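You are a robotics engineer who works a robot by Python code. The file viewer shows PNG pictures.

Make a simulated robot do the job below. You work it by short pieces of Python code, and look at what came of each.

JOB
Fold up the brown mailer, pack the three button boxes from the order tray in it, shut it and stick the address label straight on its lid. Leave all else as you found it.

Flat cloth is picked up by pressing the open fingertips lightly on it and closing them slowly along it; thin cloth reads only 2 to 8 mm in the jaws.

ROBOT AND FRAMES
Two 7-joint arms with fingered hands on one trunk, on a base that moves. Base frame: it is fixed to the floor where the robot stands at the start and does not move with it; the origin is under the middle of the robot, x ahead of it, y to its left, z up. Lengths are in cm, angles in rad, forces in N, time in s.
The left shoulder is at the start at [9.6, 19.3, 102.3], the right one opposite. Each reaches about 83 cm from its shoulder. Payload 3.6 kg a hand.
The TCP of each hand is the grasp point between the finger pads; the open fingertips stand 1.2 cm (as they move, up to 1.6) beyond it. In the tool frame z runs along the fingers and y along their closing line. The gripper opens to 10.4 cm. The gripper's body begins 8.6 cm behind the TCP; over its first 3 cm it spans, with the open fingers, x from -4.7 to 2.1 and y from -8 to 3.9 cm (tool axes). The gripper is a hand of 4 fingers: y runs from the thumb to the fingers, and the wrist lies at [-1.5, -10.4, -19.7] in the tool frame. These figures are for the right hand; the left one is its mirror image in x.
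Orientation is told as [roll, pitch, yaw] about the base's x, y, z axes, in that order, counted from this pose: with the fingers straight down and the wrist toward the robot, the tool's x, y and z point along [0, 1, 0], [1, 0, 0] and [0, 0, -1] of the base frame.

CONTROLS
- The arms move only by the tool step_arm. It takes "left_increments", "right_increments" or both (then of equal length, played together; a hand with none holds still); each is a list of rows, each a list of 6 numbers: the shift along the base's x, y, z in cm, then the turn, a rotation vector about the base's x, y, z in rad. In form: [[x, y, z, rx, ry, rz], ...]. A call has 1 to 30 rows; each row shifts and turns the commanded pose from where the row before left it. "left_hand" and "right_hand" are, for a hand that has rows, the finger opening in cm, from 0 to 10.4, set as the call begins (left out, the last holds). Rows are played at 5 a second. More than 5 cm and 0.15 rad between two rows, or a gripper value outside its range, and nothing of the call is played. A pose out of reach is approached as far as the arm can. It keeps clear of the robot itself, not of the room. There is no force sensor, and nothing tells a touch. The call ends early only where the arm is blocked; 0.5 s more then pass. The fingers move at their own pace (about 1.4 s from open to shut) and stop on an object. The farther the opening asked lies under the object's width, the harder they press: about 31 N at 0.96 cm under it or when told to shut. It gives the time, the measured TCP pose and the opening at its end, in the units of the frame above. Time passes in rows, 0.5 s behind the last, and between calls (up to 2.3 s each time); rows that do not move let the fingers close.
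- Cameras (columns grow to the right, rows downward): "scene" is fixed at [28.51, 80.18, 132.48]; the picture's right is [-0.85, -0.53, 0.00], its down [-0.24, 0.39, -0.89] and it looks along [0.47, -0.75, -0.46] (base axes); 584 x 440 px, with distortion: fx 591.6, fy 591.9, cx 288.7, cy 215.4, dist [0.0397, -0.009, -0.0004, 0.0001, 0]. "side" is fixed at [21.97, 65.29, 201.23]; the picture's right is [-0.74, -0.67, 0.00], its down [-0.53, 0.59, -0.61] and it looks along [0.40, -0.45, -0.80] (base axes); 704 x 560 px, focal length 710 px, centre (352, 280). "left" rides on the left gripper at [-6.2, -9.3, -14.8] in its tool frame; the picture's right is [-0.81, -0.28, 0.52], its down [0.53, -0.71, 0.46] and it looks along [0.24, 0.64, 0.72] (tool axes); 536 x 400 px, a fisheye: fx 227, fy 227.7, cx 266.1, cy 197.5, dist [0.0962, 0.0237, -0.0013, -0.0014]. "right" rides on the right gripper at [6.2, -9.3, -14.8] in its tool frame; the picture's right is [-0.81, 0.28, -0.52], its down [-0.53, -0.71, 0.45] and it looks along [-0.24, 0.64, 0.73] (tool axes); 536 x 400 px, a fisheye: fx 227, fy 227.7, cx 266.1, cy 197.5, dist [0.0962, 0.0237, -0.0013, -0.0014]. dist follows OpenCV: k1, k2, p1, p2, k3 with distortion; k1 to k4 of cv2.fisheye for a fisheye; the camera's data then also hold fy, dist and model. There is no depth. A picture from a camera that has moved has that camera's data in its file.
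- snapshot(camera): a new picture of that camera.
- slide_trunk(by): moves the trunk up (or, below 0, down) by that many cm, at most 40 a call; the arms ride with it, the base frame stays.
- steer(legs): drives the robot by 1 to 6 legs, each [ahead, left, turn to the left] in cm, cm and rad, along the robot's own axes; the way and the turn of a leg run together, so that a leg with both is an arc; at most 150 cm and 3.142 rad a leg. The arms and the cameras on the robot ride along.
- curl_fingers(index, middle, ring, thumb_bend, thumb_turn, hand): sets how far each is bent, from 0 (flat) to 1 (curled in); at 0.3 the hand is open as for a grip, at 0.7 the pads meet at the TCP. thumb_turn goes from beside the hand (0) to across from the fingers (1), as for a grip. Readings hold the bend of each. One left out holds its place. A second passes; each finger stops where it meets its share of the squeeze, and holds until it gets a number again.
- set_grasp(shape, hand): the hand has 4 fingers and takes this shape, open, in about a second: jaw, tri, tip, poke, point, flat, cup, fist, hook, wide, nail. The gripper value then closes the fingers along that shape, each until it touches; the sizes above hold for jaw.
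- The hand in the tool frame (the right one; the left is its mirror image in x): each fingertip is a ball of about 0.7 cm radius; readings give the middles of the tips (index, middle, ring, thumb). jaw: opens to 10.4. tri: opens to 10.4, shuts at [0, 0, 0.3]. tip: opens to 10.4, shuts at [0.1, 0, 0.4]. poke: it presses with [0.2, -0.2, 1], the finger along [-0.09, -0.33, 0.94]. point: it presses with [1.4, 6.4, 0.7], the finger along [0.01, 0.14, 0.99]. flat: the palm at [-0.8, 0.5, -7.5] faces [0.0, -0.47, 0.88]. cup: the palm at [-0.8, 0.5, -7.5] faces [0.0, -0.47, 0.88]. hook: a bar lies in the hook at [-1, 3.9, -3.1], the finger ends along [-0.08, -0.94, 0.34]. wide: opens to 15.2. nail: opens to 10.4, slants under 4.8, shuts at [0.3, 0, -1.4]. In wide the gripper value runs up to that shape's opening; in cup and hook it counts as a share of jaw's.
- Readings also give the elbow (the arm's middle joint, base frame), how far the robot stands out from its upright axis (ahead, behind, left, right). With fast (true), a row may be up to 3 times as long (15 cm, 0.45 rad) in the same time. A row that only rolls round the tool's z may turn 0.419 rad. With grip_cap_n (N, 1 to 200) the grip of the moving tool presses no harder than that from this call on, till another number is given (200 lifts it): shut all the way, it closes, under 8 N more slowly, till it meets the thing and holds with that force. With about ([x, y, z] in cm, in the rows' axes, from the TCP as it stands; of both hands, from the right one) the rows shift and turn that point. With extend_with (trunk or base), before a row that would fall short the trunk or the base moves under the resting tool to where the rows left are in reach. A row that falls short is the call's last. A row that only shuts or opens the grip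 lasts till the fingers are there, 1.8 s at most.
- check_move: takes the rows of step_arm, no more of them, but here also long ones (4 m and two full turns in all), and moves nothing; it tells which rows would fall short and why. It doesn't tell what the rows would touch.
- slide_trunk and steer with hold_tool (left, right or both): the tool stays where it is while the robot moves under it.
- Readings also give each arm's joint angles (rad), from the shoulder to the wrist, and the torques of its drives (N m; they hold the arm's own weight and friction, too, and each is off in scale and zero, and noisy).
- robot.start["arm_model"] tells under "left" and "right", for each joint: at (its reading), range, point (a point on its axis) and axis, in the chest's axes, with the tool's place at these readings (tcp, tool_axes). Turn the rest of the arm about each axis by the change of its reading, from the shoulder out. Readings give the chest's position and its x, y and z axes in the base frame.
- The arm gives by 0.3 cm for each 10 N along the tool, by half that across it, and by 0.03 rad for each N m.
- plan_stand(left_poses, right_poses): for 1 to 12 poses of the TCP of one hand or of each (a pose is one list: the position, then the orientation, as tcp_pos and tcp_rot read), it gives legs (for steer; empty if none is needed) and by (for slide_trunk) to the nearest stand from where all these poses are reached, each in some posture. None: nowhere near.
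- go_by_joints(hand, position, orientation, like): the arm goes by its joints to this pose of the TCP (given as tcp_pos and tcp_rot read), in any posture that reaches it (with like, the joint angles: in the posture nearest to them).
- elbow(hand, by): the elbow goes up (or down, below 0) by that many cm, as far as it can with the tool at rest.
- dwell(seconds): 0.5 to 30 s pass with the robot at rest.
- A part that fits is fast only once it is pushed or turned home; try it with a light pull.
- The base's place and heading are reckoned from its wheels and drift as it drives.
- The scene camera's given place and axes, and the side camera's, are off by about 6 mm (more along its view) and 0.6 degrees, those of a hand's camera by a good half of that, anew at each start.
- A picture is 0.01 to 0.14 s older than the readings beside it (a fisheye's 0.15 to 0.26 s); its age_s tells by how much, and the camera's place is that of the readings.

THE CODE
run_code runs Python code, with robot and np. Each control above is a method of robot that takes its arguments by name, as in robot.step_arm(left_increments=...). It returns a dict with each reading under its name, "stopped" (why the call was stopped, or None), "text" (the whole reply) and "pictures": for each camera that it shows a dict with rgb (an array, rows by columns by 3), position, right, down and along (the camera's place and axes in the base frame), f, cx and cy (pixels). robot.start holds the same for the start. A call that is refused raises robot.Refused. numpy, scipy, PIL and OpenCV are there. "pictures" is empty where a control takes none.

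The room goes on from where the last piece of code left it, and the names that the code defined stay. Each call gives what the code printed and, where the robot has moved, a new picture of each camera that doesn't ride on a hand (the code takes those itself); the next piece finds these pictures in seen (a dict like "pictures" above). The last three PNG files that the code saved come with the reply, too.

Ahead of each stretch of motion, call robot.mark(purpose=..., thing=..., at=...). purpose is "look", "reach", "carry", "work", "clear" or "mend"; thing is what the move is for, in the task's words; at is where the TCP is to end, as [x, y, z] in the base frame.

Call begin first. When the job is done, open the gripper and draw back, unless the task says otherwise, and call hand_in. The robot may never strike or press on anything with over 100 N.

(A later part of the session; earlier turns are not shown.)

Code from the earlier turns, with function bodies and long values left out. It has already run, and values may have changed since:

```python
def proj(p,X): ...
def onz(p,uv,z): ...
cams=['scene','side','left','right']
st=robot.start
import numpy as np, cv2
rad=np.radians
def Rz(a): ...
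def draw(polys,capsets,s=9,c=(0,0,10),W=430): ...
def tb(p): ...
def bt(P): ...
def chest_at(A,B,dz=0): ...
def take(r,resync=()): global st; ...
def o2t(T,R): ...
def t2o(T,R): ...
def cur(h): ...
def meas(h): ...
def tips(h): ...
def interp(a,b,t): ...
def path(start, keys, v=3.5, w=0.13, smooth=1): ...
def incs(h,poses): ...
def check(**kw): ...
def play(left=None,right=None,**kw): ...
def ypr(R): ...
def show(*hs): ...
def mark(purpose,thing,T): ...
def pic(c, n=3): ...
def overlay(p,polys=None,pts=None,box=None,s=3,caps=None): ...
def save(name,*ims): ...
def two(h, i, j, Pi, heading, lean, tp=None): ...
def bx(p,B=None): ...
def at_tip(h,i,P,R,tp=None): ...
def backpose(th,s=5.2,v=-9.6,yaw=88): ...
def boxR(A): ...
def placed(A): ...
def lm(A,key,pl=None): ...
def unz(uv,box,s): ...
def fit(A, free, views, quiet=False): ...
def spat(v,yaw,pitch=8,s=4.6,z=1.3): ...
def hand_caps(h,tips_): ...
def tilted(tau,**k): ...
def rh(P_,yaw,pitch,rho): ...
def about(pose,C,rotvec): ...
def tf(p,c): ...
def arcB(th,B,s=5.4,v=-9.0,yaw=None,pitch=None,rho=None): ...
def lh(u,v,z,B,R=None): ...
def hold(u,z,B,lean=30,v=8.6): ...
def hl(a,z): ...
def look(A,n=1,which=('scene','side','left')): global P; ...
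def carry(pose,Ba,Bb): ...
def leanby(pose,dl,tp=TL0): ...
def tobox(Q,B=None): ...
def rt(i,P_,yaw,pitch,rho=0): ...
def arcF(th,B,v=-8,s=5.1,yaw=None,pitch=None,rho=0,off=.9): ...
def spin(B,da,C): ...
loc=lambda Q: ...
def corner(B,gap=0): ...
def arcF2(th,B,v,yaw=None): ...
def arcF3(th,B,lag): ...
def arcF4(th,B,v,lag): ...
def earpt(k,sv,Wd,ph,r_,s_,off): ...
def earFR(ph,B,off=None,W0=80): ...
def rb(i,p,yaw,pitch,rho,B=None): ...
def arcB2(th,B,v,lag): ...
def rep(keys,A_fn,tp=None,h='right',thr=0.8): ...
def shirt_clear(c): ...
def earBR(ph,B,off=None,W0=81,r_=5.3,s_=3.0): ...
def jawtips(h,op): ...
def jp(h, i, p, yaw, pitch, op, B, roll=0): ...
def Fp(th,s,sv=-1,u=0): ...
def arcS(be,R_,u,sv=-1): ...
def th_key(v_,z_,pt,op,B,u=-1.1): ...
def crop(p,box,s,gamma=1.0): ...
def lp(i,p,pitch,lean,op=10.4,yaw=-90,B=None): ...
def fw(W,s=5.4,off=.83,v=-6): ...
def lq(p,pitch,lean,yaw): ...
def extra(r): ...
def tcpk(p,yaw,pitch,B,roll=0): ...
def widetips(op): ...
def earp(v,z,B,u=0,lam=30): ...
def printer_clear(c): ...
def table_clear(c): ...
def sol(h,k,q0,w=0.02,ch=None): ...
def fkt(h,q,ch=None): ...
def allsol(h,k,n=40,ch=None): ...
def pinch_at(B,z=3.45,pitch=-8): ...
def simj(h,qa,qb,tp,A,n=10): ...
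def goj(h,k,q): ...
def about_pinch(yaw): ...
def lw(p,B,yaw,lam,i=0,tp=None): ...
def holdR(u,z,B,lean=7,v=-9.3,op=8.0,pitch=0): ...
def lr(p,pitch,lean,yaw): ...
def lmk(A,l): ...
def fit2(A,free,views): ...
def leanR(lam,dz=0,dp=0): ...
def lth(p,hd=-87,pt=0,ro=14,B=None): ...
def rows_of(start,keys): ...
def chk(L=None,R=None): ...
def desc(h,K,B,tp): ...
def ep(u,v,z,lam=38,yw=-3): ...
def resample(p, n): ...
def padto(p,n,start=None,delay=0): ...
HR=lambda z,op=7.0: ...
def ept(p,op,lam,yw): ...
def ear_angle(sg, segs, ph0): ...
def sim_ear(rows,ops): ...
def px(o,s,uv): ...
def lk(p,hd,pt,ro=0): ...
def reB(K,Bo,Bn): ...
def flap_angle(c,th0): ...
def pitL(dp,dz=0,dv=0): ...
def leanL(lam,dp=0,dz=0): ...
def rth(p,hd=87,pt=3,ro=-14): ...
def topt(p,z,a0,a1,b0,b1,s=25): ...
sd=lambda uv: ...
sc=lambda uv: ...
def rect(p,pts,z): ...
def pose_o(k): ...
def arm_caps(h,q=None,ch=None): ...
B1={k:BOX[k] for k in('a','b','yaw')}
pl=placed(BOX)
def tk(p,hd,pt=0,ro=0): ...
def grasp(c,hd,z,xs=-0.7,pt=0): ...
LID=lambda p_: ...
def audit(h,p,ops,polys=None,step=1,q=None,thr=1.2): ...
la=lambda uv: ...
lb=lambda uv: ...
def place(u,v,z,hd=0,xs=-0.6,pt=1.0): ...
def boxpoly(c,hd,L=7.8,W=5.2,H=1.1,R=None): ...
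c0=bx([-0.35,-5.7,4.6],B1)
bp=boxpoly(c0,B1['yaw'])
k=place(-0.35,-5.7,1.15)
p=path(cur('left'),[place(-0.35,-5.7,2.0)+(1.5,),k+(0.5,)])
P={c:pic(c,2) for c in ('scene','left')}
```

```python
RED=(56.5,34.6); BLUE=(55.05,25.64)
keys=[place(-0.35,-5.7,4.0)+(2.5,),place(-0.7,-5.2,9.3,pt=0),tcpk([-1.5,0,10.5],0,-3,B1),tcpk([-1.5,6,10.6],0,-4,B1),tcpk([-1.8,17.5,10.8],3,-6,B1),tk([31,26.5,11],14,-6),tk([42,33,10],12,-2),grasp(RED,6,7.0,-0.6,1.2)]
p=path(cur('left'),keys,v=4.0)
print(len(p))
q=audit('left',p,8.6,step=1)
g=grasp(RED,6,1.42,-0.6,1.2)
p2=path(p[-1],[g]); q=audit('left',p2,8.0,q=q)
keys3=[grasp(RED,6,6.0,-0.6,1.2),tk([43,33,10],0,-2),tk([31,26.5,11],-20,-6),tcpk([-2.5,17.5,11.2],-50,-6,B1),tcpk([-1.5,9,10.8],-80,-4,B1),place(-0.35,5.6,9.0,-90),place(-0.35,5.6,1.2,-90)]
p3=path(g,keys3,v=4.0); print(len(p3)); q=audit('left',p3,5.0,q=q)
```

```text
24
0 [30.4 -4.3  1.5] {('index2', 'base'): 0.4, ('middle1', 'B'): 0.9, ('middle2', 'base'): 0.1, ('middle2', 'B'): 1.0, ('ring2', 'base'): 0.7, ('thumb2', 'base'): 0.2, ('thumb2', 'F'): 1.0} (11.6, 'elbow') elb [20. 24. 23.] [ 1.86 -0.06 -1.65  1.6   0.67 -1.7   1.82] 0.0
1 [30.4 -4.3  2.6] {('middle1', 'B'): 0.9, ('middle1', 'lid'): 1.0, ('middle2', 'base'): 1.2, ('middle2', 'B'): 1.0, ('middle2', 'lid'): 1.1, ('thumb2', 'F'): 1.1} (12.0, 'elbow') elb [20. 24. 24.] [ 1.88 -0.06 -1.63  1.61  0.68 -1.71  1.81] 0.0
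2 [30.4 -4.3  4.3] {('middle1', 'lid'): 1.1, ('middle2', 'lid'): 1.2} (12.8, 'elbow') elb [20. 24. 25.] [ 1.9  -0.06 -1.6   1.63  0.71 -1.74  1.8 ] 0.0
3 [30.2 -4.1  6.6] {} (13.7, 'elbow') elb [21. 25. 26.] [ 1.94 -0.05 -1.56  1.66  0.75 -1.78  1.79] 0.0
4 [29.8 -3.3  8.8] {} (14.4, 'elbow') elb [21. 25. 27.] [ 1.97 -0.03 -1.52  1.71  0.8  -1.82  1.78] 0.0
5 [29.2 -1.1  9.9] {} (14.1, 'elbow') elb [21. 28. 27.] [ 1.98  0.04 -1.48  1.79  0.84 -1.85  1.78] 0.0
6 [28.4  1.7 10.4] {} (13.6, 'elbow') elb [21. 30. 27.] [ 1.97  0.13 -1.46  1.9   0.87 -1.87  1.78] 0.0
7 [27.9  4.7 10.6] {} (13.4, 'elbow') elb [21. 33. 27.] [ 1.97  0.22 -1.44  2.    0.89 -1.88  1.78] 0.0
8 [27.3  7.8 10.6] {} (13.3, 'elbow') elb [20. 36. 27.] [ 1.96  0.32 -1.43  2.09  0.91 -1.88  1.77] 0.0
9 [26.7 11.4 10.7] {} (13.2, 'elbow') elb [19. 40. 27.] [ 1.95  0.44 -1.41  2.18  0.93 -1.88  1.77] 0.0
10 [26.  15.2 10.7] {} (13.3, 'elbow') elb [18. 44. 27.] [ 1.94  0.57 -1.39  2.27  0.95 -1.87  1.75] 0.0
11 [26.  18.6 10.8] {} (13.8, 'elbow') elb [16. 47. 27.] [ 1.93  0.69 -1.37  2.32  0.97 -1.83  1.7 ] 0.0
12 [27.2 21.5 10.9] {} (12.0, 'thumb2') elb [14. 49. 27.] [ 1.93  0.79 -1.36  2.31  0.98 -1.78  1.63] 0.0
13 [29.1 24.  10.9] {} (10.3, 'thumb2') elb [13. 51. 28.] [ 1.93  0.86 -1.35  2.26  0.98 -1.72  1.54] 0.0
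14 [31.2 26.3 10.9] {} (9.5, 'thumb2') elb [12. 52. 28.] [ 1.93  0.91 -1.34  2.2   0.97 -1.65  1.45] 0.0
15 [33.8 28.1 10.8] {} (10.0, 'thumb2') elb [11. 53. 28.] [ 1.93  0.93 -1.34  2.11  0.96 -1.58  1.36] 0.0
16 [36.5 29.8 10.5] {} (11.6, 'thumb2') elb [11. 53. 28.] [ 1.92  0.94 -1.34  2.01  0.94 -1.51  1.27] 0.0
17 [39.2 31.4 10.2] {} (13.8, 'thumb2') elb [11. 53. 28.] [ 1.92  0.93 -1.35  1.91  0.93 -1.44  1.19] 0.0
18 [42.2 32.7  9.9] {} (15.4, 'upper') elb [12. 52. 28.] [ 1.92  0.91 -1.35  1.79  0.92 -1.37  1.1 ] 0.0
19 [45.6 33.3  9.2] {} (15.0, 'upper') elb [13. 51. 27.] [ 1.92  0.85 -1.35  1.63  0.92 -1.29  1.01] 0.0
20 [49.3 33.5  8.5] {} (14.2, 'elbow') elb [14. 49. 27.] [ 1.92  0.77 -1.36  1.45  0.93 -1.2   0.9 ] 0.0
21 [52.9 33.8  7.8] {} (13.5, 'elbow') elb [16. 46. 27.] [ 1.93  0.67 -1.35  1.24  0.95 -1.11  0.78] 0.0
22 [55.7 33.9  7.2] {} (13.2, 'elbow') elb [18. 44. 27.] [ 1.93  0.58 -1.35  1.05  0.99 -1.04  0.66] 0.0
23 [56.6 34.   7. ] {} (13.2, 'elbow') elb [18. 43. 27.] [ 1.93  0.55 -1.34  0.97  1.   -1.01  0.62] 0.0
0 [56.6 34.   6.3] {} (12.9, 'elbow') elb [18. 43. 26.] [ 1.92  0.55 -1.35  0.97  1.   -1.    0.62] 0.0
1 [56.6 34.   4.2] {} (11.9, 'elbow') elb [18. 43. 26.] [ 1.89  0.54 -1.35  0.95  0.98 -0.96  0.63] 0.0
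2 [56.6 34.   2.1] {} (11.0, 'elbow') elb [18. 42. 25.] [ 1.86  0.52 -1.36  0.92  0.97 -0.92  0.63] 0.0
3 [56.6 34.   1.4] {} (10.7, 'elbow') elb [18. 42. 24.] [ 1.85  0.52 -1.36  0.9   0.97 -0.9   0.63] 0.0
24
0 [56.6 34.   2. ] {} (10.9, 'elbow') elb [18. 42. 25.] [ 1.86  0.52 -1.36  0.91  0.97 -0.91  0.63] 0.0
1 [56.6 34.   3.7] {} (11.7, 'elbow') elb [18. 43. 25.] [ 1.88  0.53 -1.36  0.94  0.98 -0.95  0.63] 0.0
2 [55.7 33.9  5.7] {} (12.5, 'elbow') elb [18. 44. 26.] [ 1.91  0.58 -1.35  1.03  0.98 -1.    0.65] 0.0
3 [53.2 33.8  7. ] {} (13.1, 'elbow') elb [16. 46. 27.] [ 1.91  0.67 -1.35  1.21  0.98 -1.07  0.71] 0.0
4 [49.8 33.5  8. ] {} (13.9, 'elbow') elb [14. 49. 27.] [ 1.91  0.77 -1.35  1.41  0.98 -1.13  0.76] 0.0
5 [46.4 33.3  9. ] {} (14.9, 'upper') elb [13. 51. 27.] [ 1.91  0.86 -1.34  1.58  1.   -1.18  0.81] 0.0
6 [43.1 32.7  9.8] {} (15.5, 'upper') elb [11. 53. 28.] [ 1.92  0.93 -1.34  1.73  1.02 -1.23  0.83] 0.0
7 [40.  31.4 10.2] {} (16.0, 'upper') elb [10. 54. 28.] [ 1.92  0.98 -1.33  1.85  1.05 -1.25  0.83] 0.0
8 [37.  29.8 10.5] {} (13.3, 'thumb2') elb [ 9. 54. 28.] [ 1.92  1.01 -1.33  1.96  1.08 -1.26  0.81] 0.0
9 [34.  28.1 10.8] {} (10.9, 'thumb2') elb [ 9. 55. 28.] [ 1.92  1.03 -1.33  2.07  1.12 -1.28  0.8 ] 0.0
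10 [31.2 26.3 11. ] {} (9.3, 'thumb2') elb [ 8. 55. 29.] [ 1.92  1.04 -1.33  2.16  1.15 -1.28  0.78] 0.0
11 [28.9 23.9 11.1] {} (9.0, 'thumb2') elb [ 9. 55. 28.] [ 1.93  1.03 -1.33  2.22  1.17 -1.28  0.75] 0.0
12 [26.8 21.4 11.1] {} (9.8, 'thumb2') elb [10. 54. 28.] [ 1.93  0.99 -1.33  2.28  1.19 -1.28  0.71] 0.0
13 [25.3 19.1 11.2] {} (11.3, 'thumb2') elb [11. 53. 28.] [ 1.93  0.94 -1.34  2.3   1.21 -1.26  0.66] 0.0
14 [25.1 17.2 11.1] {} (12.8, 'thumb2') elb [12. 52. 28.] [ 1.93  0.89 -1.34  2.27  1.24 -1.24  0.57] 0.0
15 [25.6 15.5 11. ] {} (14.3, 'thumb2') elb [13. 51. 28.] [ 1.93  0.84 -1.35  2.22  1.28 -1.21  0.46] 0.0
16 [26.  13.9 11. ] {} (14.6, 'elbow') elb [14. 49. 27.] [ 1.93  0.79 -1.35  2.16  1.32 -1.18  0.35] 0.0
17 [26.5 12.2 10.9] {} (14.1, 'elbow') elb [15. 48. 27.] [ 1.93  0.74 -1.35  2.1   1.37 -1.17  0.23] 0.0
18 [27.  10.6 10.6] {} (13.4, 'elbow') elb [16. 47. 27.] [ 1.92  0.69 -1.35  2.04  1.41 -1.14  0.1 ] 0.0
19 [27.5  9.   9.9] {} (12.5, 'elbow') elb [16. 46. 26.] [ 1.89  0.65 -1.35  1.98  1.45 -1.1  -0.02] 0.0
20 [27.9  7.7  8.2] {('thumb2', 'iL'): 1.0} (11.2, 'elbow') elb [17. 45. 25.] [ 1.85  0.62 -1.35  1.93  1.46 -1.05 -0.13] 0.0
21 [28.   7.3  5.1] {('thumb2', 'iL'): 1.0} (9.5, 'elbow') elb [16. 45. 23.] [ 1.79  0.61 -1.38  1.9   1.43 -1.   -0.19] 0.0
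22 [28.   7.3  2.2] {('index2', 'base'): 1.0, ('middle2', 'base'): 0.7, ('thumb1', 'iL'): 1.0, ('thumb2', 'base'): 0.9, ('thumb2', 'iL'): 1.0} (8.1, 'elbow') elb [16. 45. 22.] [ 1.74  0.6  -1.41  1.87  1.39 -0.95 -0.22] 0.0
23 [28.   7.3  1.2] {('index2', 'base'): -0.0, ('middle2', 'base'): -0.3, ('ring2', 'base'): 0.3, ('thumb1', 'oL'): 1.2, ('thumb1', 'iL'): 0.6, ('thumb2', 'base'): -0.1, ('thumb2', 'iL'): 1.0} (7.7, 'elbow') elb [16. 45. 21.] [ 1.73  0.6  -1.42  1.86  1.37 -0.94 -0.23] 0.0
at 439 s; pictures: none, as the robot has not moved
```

```python
mark('clear','black button box',p[4][0])
c=cur('left')
r=play(left=[c,c]+p[:5],left_hand=8.6)
show('left')
mark('reach','red button box',g[0])
r=play(left=p[5:])
show('left')
P={c:pic(c,2) for c in ('scene','side','left')}
bp=boxpoly([RED[0],RED[1],0.95],96)
save('a.png',overlay(P['left'],{'t':bp[0],'b':bp[1]},tips('left'),(130,120,430,380),4))
bp=boxpoly(bx([-0.35,-5.7,0.67],B1),B1['yaw'])
save('b.png',overlay(P['scene'],{**pl,'t':bp[0],'b':bp[1]},None,(100,70,300,280),5))
save('c.png',overlay(P['side'],{**pl,'t':bp[0],'b':bp[1]},None,(180,160,380,360),5))
```

```text
left tcp [29.69 -3.31  8.86] ypr [ 8.9  0.1 -0.2] err [-0.14 -0.05  0.07] [-0.2 -0.4  0.2] open 8.49 wide [0.37, 0.37, 0.37, 0.38, 0.98]
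   tips [[34.7, -3.16, 8.5], [34.51, -1.43, 8.48], [34.32, 0.1, 8.88], [24.7, -4.22, 8.57]] tool [[-0.63, 4.97, 0.37], [1.11, 5.05, 0.39], [2.65, 5.1, -0.02], [-0.12, -5.07, 0.28]]
   q [2.007, -0.026, -1.555, 1.71, 0.833, -1.789, 1.812] tq [12.94, -0.47, 6.77, 1.21, -0.43, 0.16, -0.02] elbow [21. 25. 28.]
left tcp [56.34 34.06  7.12] ypr [6.3 1.1 0.2] err [-0.22  0.06  0.12] [0.2 0.1 0.3] open 8.49 wide [0.37, 0.37, 0.37, 0.38, 0.98]
   tips [[61.36, 33.98, 6.84], [61.25, 35.72, 6.83], [61.12, 37.25, 7.25], [51.32, 33.39, 6.75]] tool [[-0.63, 4.97, 0.37], [1.11, 5.05, 0.39], [2.65, 5.1, -0.02], [-0.12, -5.07, 0.28]]
   q [2.019, 0.564, -1.534, 0.984, 1.108, -0.953, 0.675] tq [15.18, 1.14, 6.37, 0.87, -0.34, 0.66, 0.0] elbow [18. 44. 29.]
at 446 s; pictures: scene, side, a.png, b.png, c.png
```

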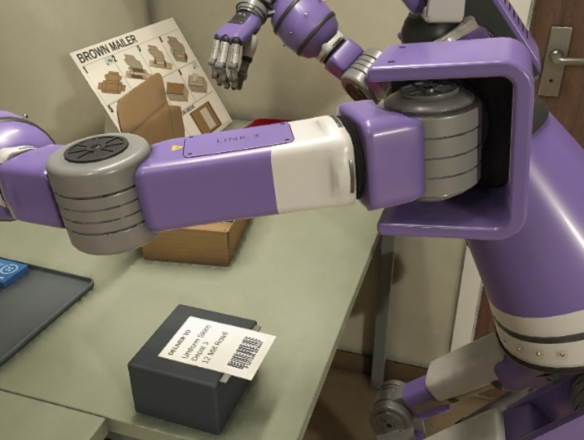

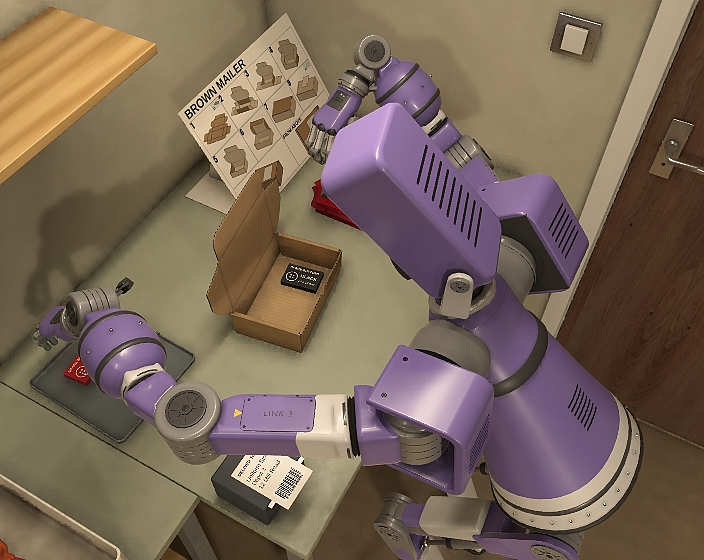

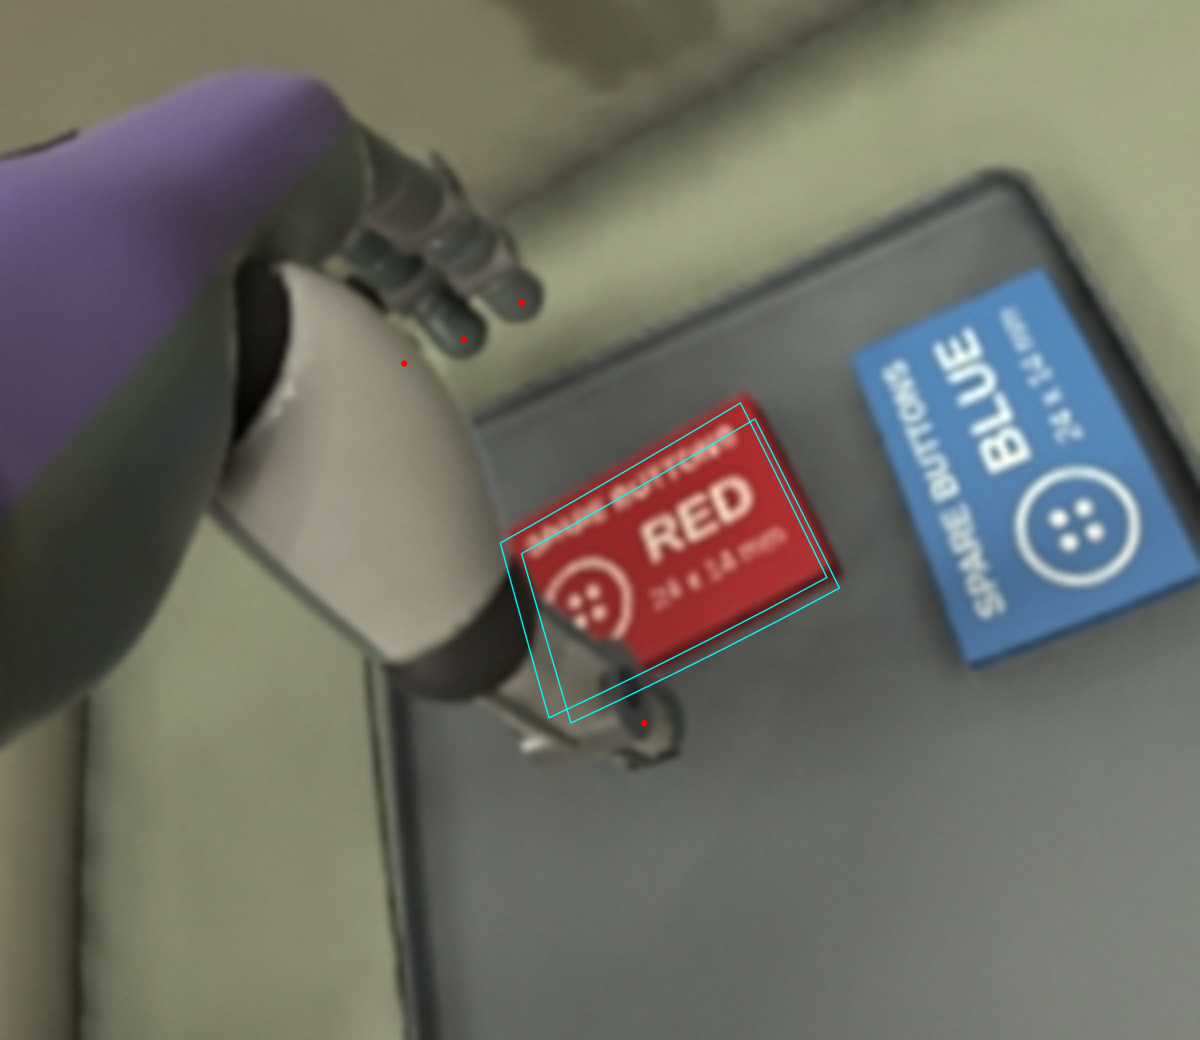

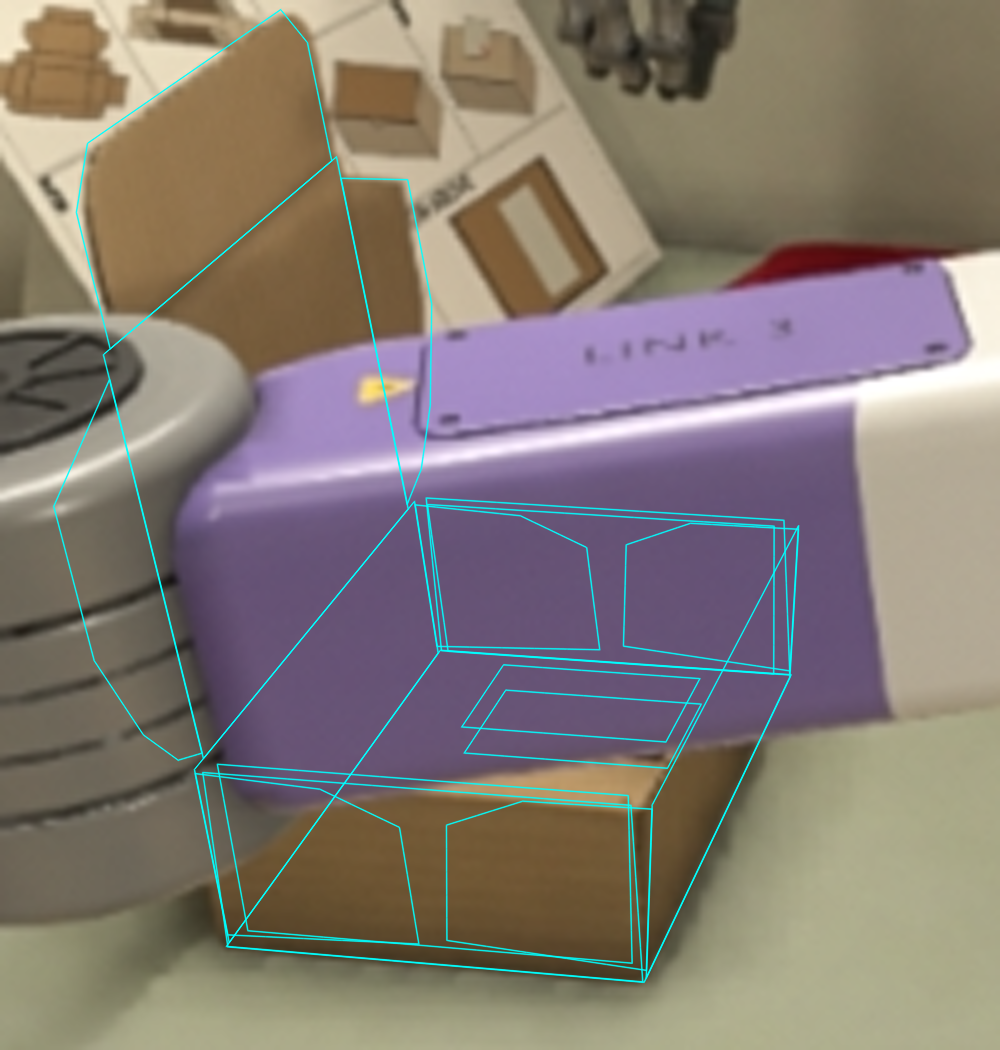

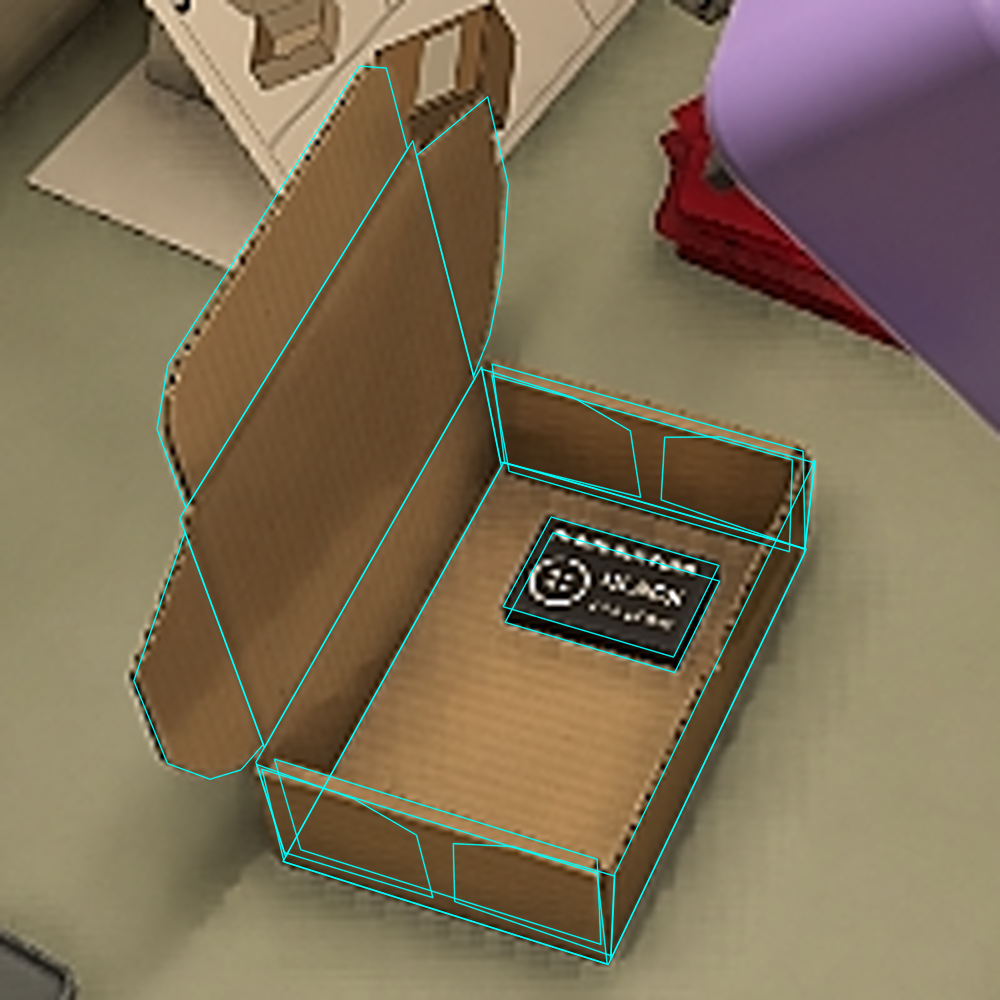

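```python
o=(130,120)
c_=onz(P['left'],px(o,4,[(745,394),(832,560),(503,530),(640,662)]),1.5); print(np.round(c_,2))
rim=onz(P['left'],px(o,4,[(480,432),(620,362),(760,290),(900,222)]),1.5); print(np.round(rim,2))
b_=onz(P['left'],px(o,4,[(853,355),(1040,268),(968,660),(1198,568)]),1.5); print(np.round(b_,2),b_.mean(0))
save('a.png',topt(P['left'],1.5,46,66,19,42,45))
```

```text
[[59.65 30.79  1.5 ]
 [54.64 30.19  1.5 ]
 [59.   38.58  1.5 ]
 [54.06 35.43  1.5 ]]
[[62.43 38.81  1.5 ]
 [62.4  33.87  1.5 ]
 [62.4  29.38  1.5 ]
 [62.25 25.21  1.5 ]]
[[59.28 27.85  1.5 ]
 [59.09 22.81  1.5 ]
 [51.42 28.21  1.5 ]
 [51.24 23.2   1.5 ]] [55.25569415 25.51850019  1.5       ]
at 446 s; pictures: a.png
```

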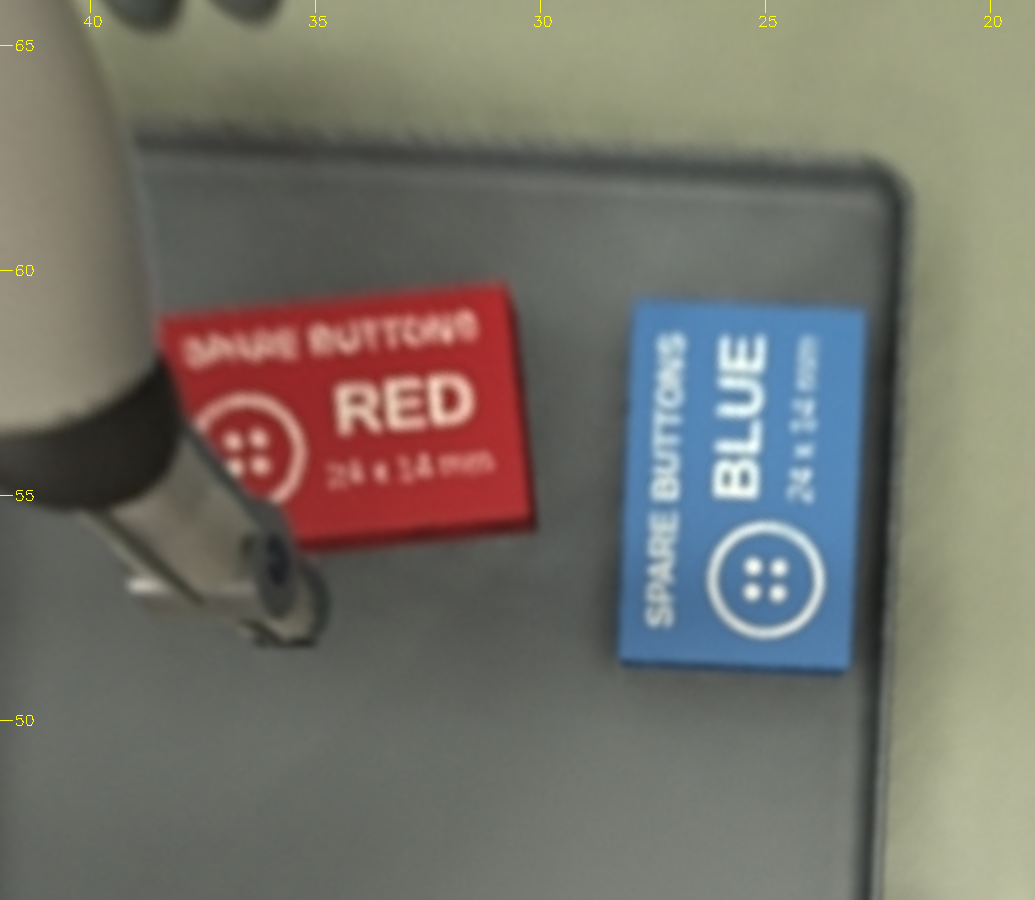

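```python
RED=(56.8,34.4); BLUE=(55.3,25.5)
g=grasp(RED,5.8,1.42,-0.6,1.2)
mark('reach','red button box',g[0])
p=path(cur('left'),[grasp(RED,5.8,3.0,-0.6,1.2)+(2.0,),g+(0.8,)])
r=play(left=p,left_hand=6.9)
show('left')
Pq=pic('left',1)
save('a.png',crop(Pq,(130,120,430,380),4,0.8))
```

```text
left tcp [56.73 33.86  1.35] ypr [6.  1.2 0.2] err [-0.13  0.06 -0.07] [0.2 0.  0.2] open 6.82 wide [0.44, 0.43, 0.44, 0.44, 0.99]
   tips [[60.9, 33.7, 1.06], [60.8, 35.4, 1.04], [60.65, 37.02, 1.44], [52.57, 33.43, 0.96]] tool [[-0.6, 4.12, 0.38], [1.11, 4.2, 0.4], [2.73, 4.23, 0.01], [0.0, -4.19, 0.3]]
   q [1.918, 0.513, -1.529, 0.887, 1.072, -0.846, 0.661] tq [16.52, 0.85, 5.64, 0.58, -0.15, 0.61, 0.03] elbow [18. 42. 26.]
at 448 s; pictures: scene, side, a.png
```

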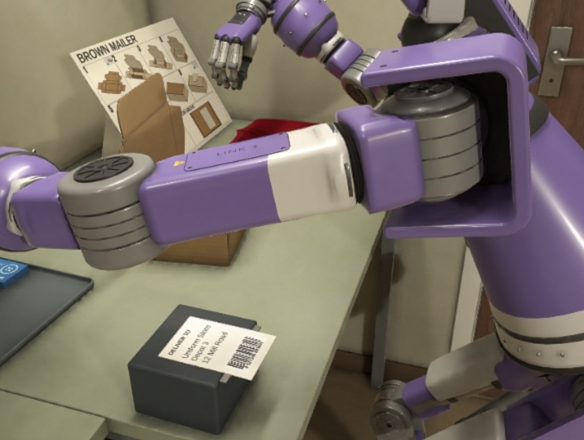

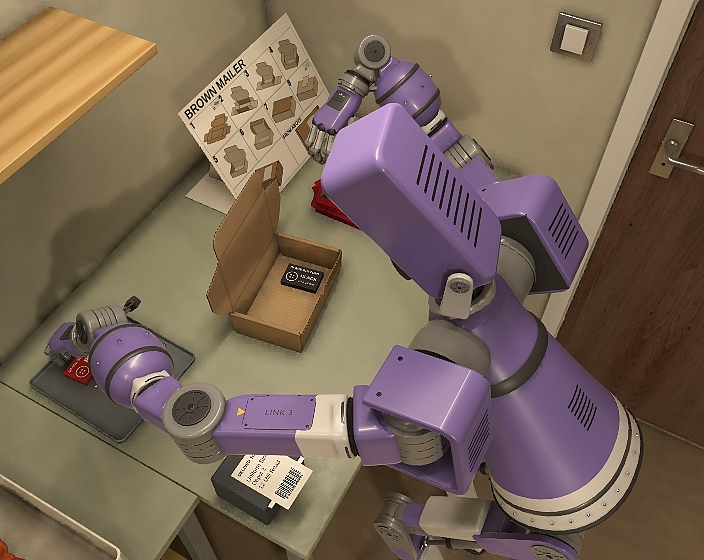

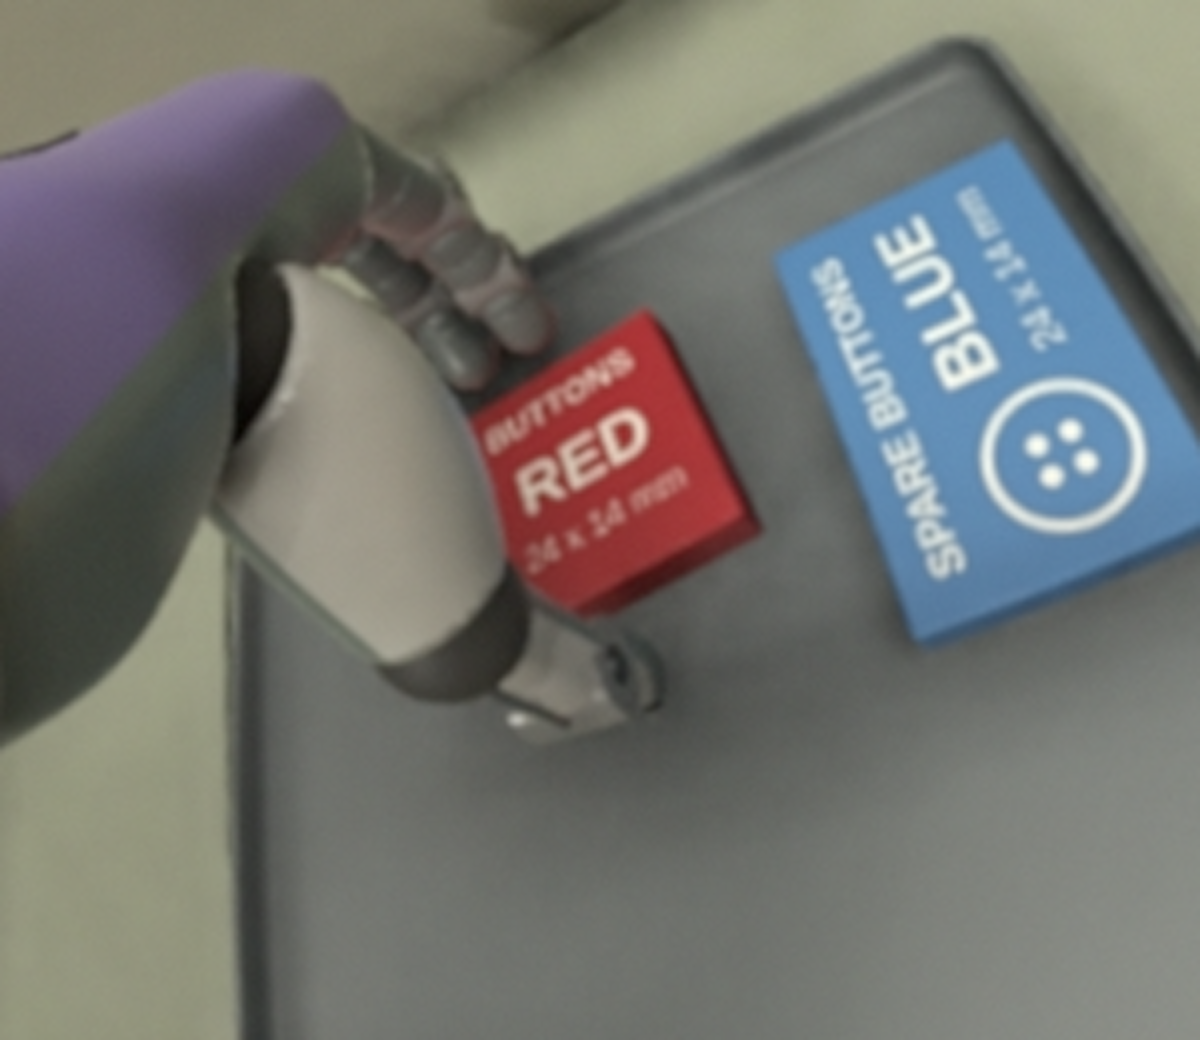

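```python
c=cur('left')
r=play(left=[c],left_hand=0,grip_cap_n=12)
show('left')
op=st['left_opening'] if 'left_opening' in st else None
print([k for k in st.keys() if 'open' in k or 'grip' in k])
Pq=pic('left',1)
save('a.png',crop(Pq,(130,120,430,380),4,0.8))
```

```text
left tcp [56.74 33.84  1.4 ] ypr [5.9 1.1 0.2] err [-0.12  0.03 -0.02] [0.2 0.1 0.1] open 4.8 wide [0.53, 0.53, 0.53, 0.51, 1.0]
   tips [[59.75, 33.51, 1.06], [59.6, 35.21, 1.08], [59.33, 36.92, 1.42], [53.34, 33.48, 1.05]] tool [[-0.64, 2.95, 0.4], [1.07, 2.98, 0.38], [2.8, 2.89, 0.05], [-0.01, -3.43, 0.29]]
   q [1.918, 0.513, -1.529, 0.887, 1.072, -0.846, 0.661] tq [16.55, 0.83, 5.15, 0.66, -0.15, 0.68, -0.01] elbow [18. 42. 26.]
['left_opening', 'right_opening']
at 449 s; pictures: scene, side, a.png
```

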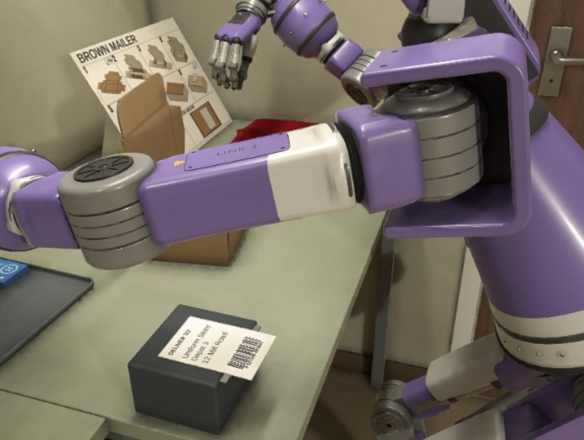

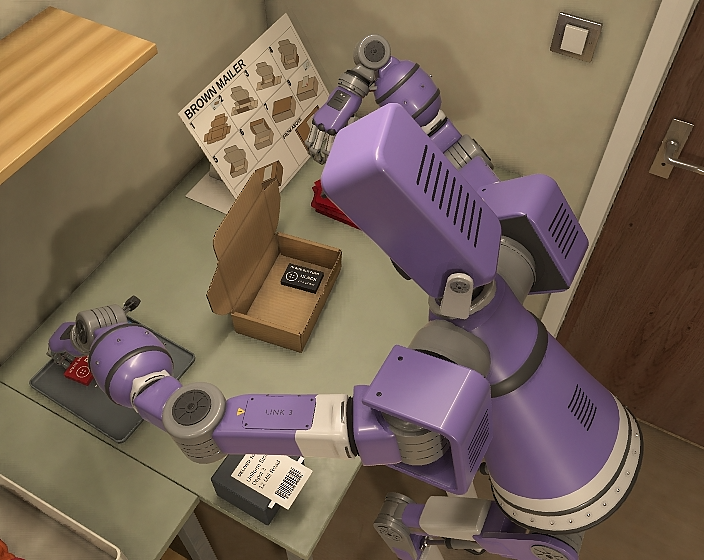

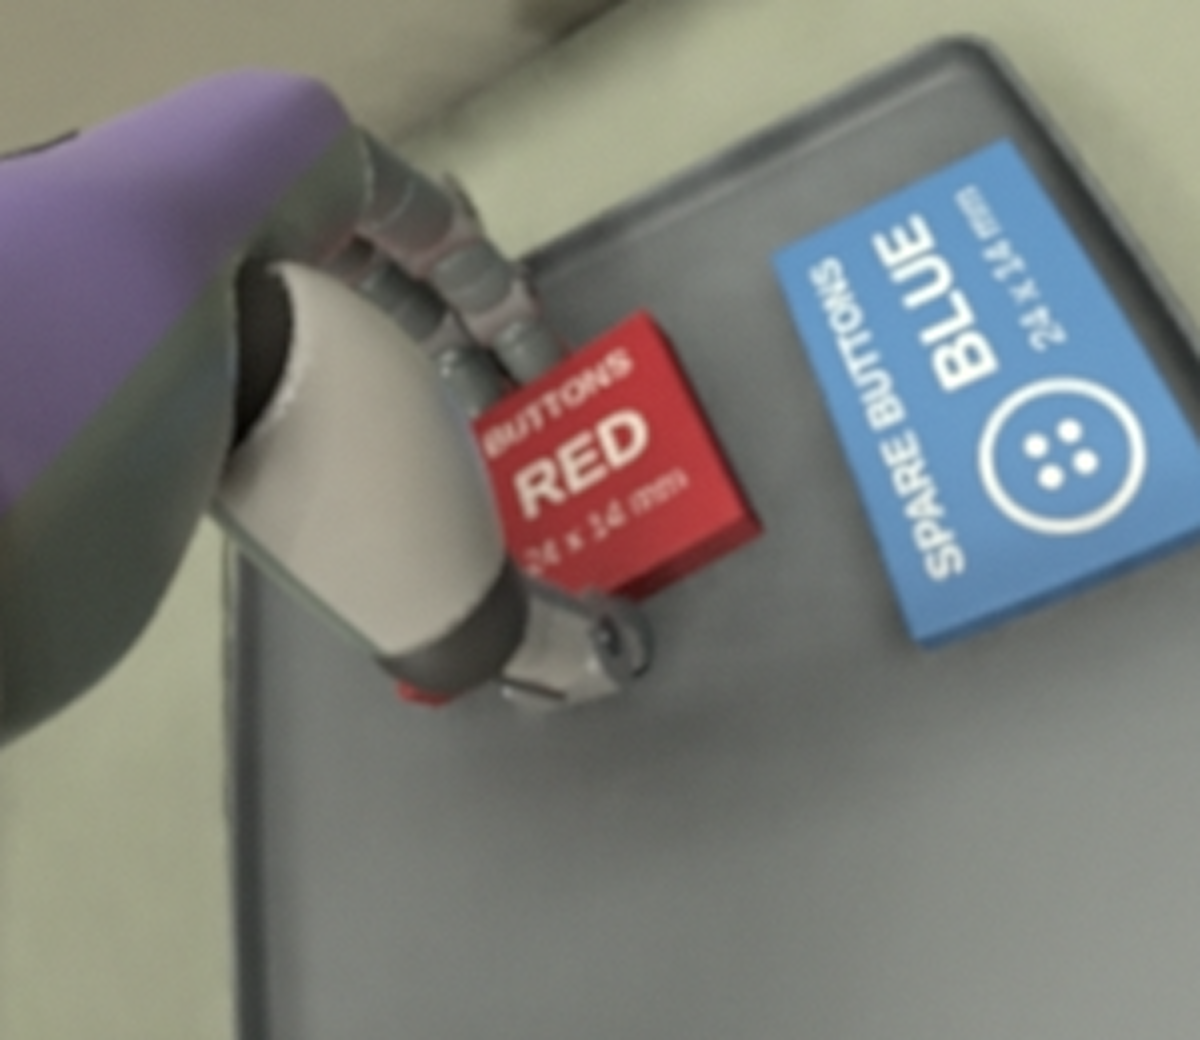

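```python
kf=place(-0.3,5.35,4.5,-90)
keys3=[grasp(RED,6,5.0,-0.6,1.2)+(2.5,),tk([44,33,10],-3,-2),tk([32,26.5,11],-28,-5),tcpk([-2.5,17.5,11.2],-60,-5,B1),tcpk([-1.5,9,10.8],-84,-2,B1),place(-0.3,5.35,8.6,-90),kf+(2.0,)]
p3=path(cur('left'),keys3,v=4.0); print(len(p3)); q=audit('left',p3,5.0,step=2)
print(chk(p3,None))
```

```text
25
0 [56.9 33.8  1.9] {} (12.4, 'elbow') elb [18. 42. 26.] [ 1.92  0.51 -1.53  0.88  1.08 -0.85  0.65] 0.0
2 [56.1 33.8  4.9] {} (13.9, 'elbow') elb [18. 44. 27.] [ 1.97  0.56 -1.52  0.99  1.08 -0.92  0.68] 0.0
4 [50.4 33.4  7.5] {} (15.8, 'elbow') elb [15. 49. 29.] [ 2.01  0.76 -1.52  1.36  1.07 -1.03  0.77] 0.0
6 [44.1 32.6  9.8] {} (16.9, 'bulge') elb [11. 52. 30.] [ 2.04  0.92 -1.51  1.68  1.1  -1.11  0.79] 0.0
8 [38.  29.8 10.5] {} (14.3, 'thumb2') elb [ 9. 54. 30.] [ 2.06  1.02 -1.51  1.91  1.17 -1.12  0.71] 0.0
10 [32.3 26.4 11. ] {} (10.0, 'thumb2') elb [ 8. 55. 31.] [ 2.07  1.06 -1.5   2.1   1.24 -1.13  0.62] 0.0
12 [28.3 22.7 11.1] {} (9.4, 'thumb2') elb [ 9. 55. 31.] [ 2.07  1.04 -1.5   2.21  1.28 -1.11  0.54] 0.0
14 [25.3 18.8 11.2] {} (11.2, 'thumb2') elb [10. 53. 31.] [ 2.07  0.97 -1.5   2.26  1.33 -1.09  0.45] 0.0
16 [25.8 14.7 11. ] {} (14.9, 'thumb2') elb [13. 51. 30.] [ 2.05  0.85 -1.5   2.17  1.41 -1.04  0.25] 0.0
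18 [26.9 10.7 10.6] {} (16.1, 'elbow') elb [16. 48. 29.] [ 2.03  0.72 -1.49  2.03  1.5  -1.01  0.02] 0.0
20 [28.   7.5  8.5] {} (14.1, 'elbow') elb [17. 45. 28.] [ 1.97  0.62 -1.5   1.92  1.53 -0.95 -0.13] 0.0
22 [28.1  7.1  5.9] {} (12.7, 'elbow') elb [17. 45. 26.] [ 1.92  0.61 -1.52  1.89  1.5  -0.9  -0.17] 0.0
24 [28.1  7.1  4.5] {} (11.7, 'bulge') elb [17. 45. 26.] [ 1.9   0.61 -1.53  1.88  1.48 -0.88 -0.18] 0.0
['every row is in reach']
at 449 s; pictures: scene, side
```

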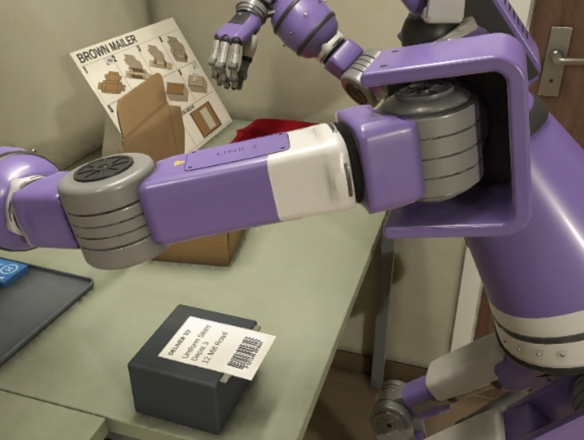

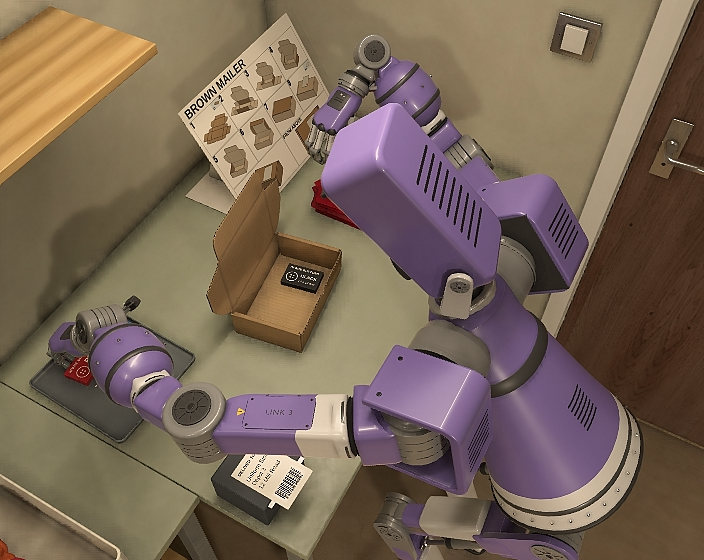

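```python
mark('carry','red button box',place(-0.3,5.35,1.15,-90)[0])
r=play(left=p3)
show('left')
P={c:pic(c,1) for c in ('scene','side','left')}
T,R=meas('left')
bp=boxpoly(bx([-0.3,5.6,4.1],B1),B1['yaw'])
save('a.png',overlay(P['left'],{**pl,'t':bp[0],'b':bp[1]},tips('left'),(100,60,480,380),3))
```

```text
left tcp [27.78  7.14  4.63] ypr [-81.2   1.1   0. ] err [-0.32  0.06  0.13] [-0.1 -0.   0.1] open 4.51 wide [0.53, 0.53, 0.54, 0.54, 1.0]
   tips [[27.6, 4.12, 4.29], [29.34, 4.42, 4.28], [30.93, 4.74, 4.72], [27.26, 10.37, 4.27]] tool [[-0.64, 2.95, 0.4], [1.13, 2.92, 0.41], [2.75, 2.86, -0.03], [-0.01, -3.28, 0.3]]
   q [1.911, 0.614, -1.555, 1.89, 1.482, -0.867, -0.173] tq [13.28, 0.49, 7.34, 1.35, 0.08, 0.7, 0.06] elbow [17. 45. 26.]
at 454 s; pictures: scene, side, a.png
```

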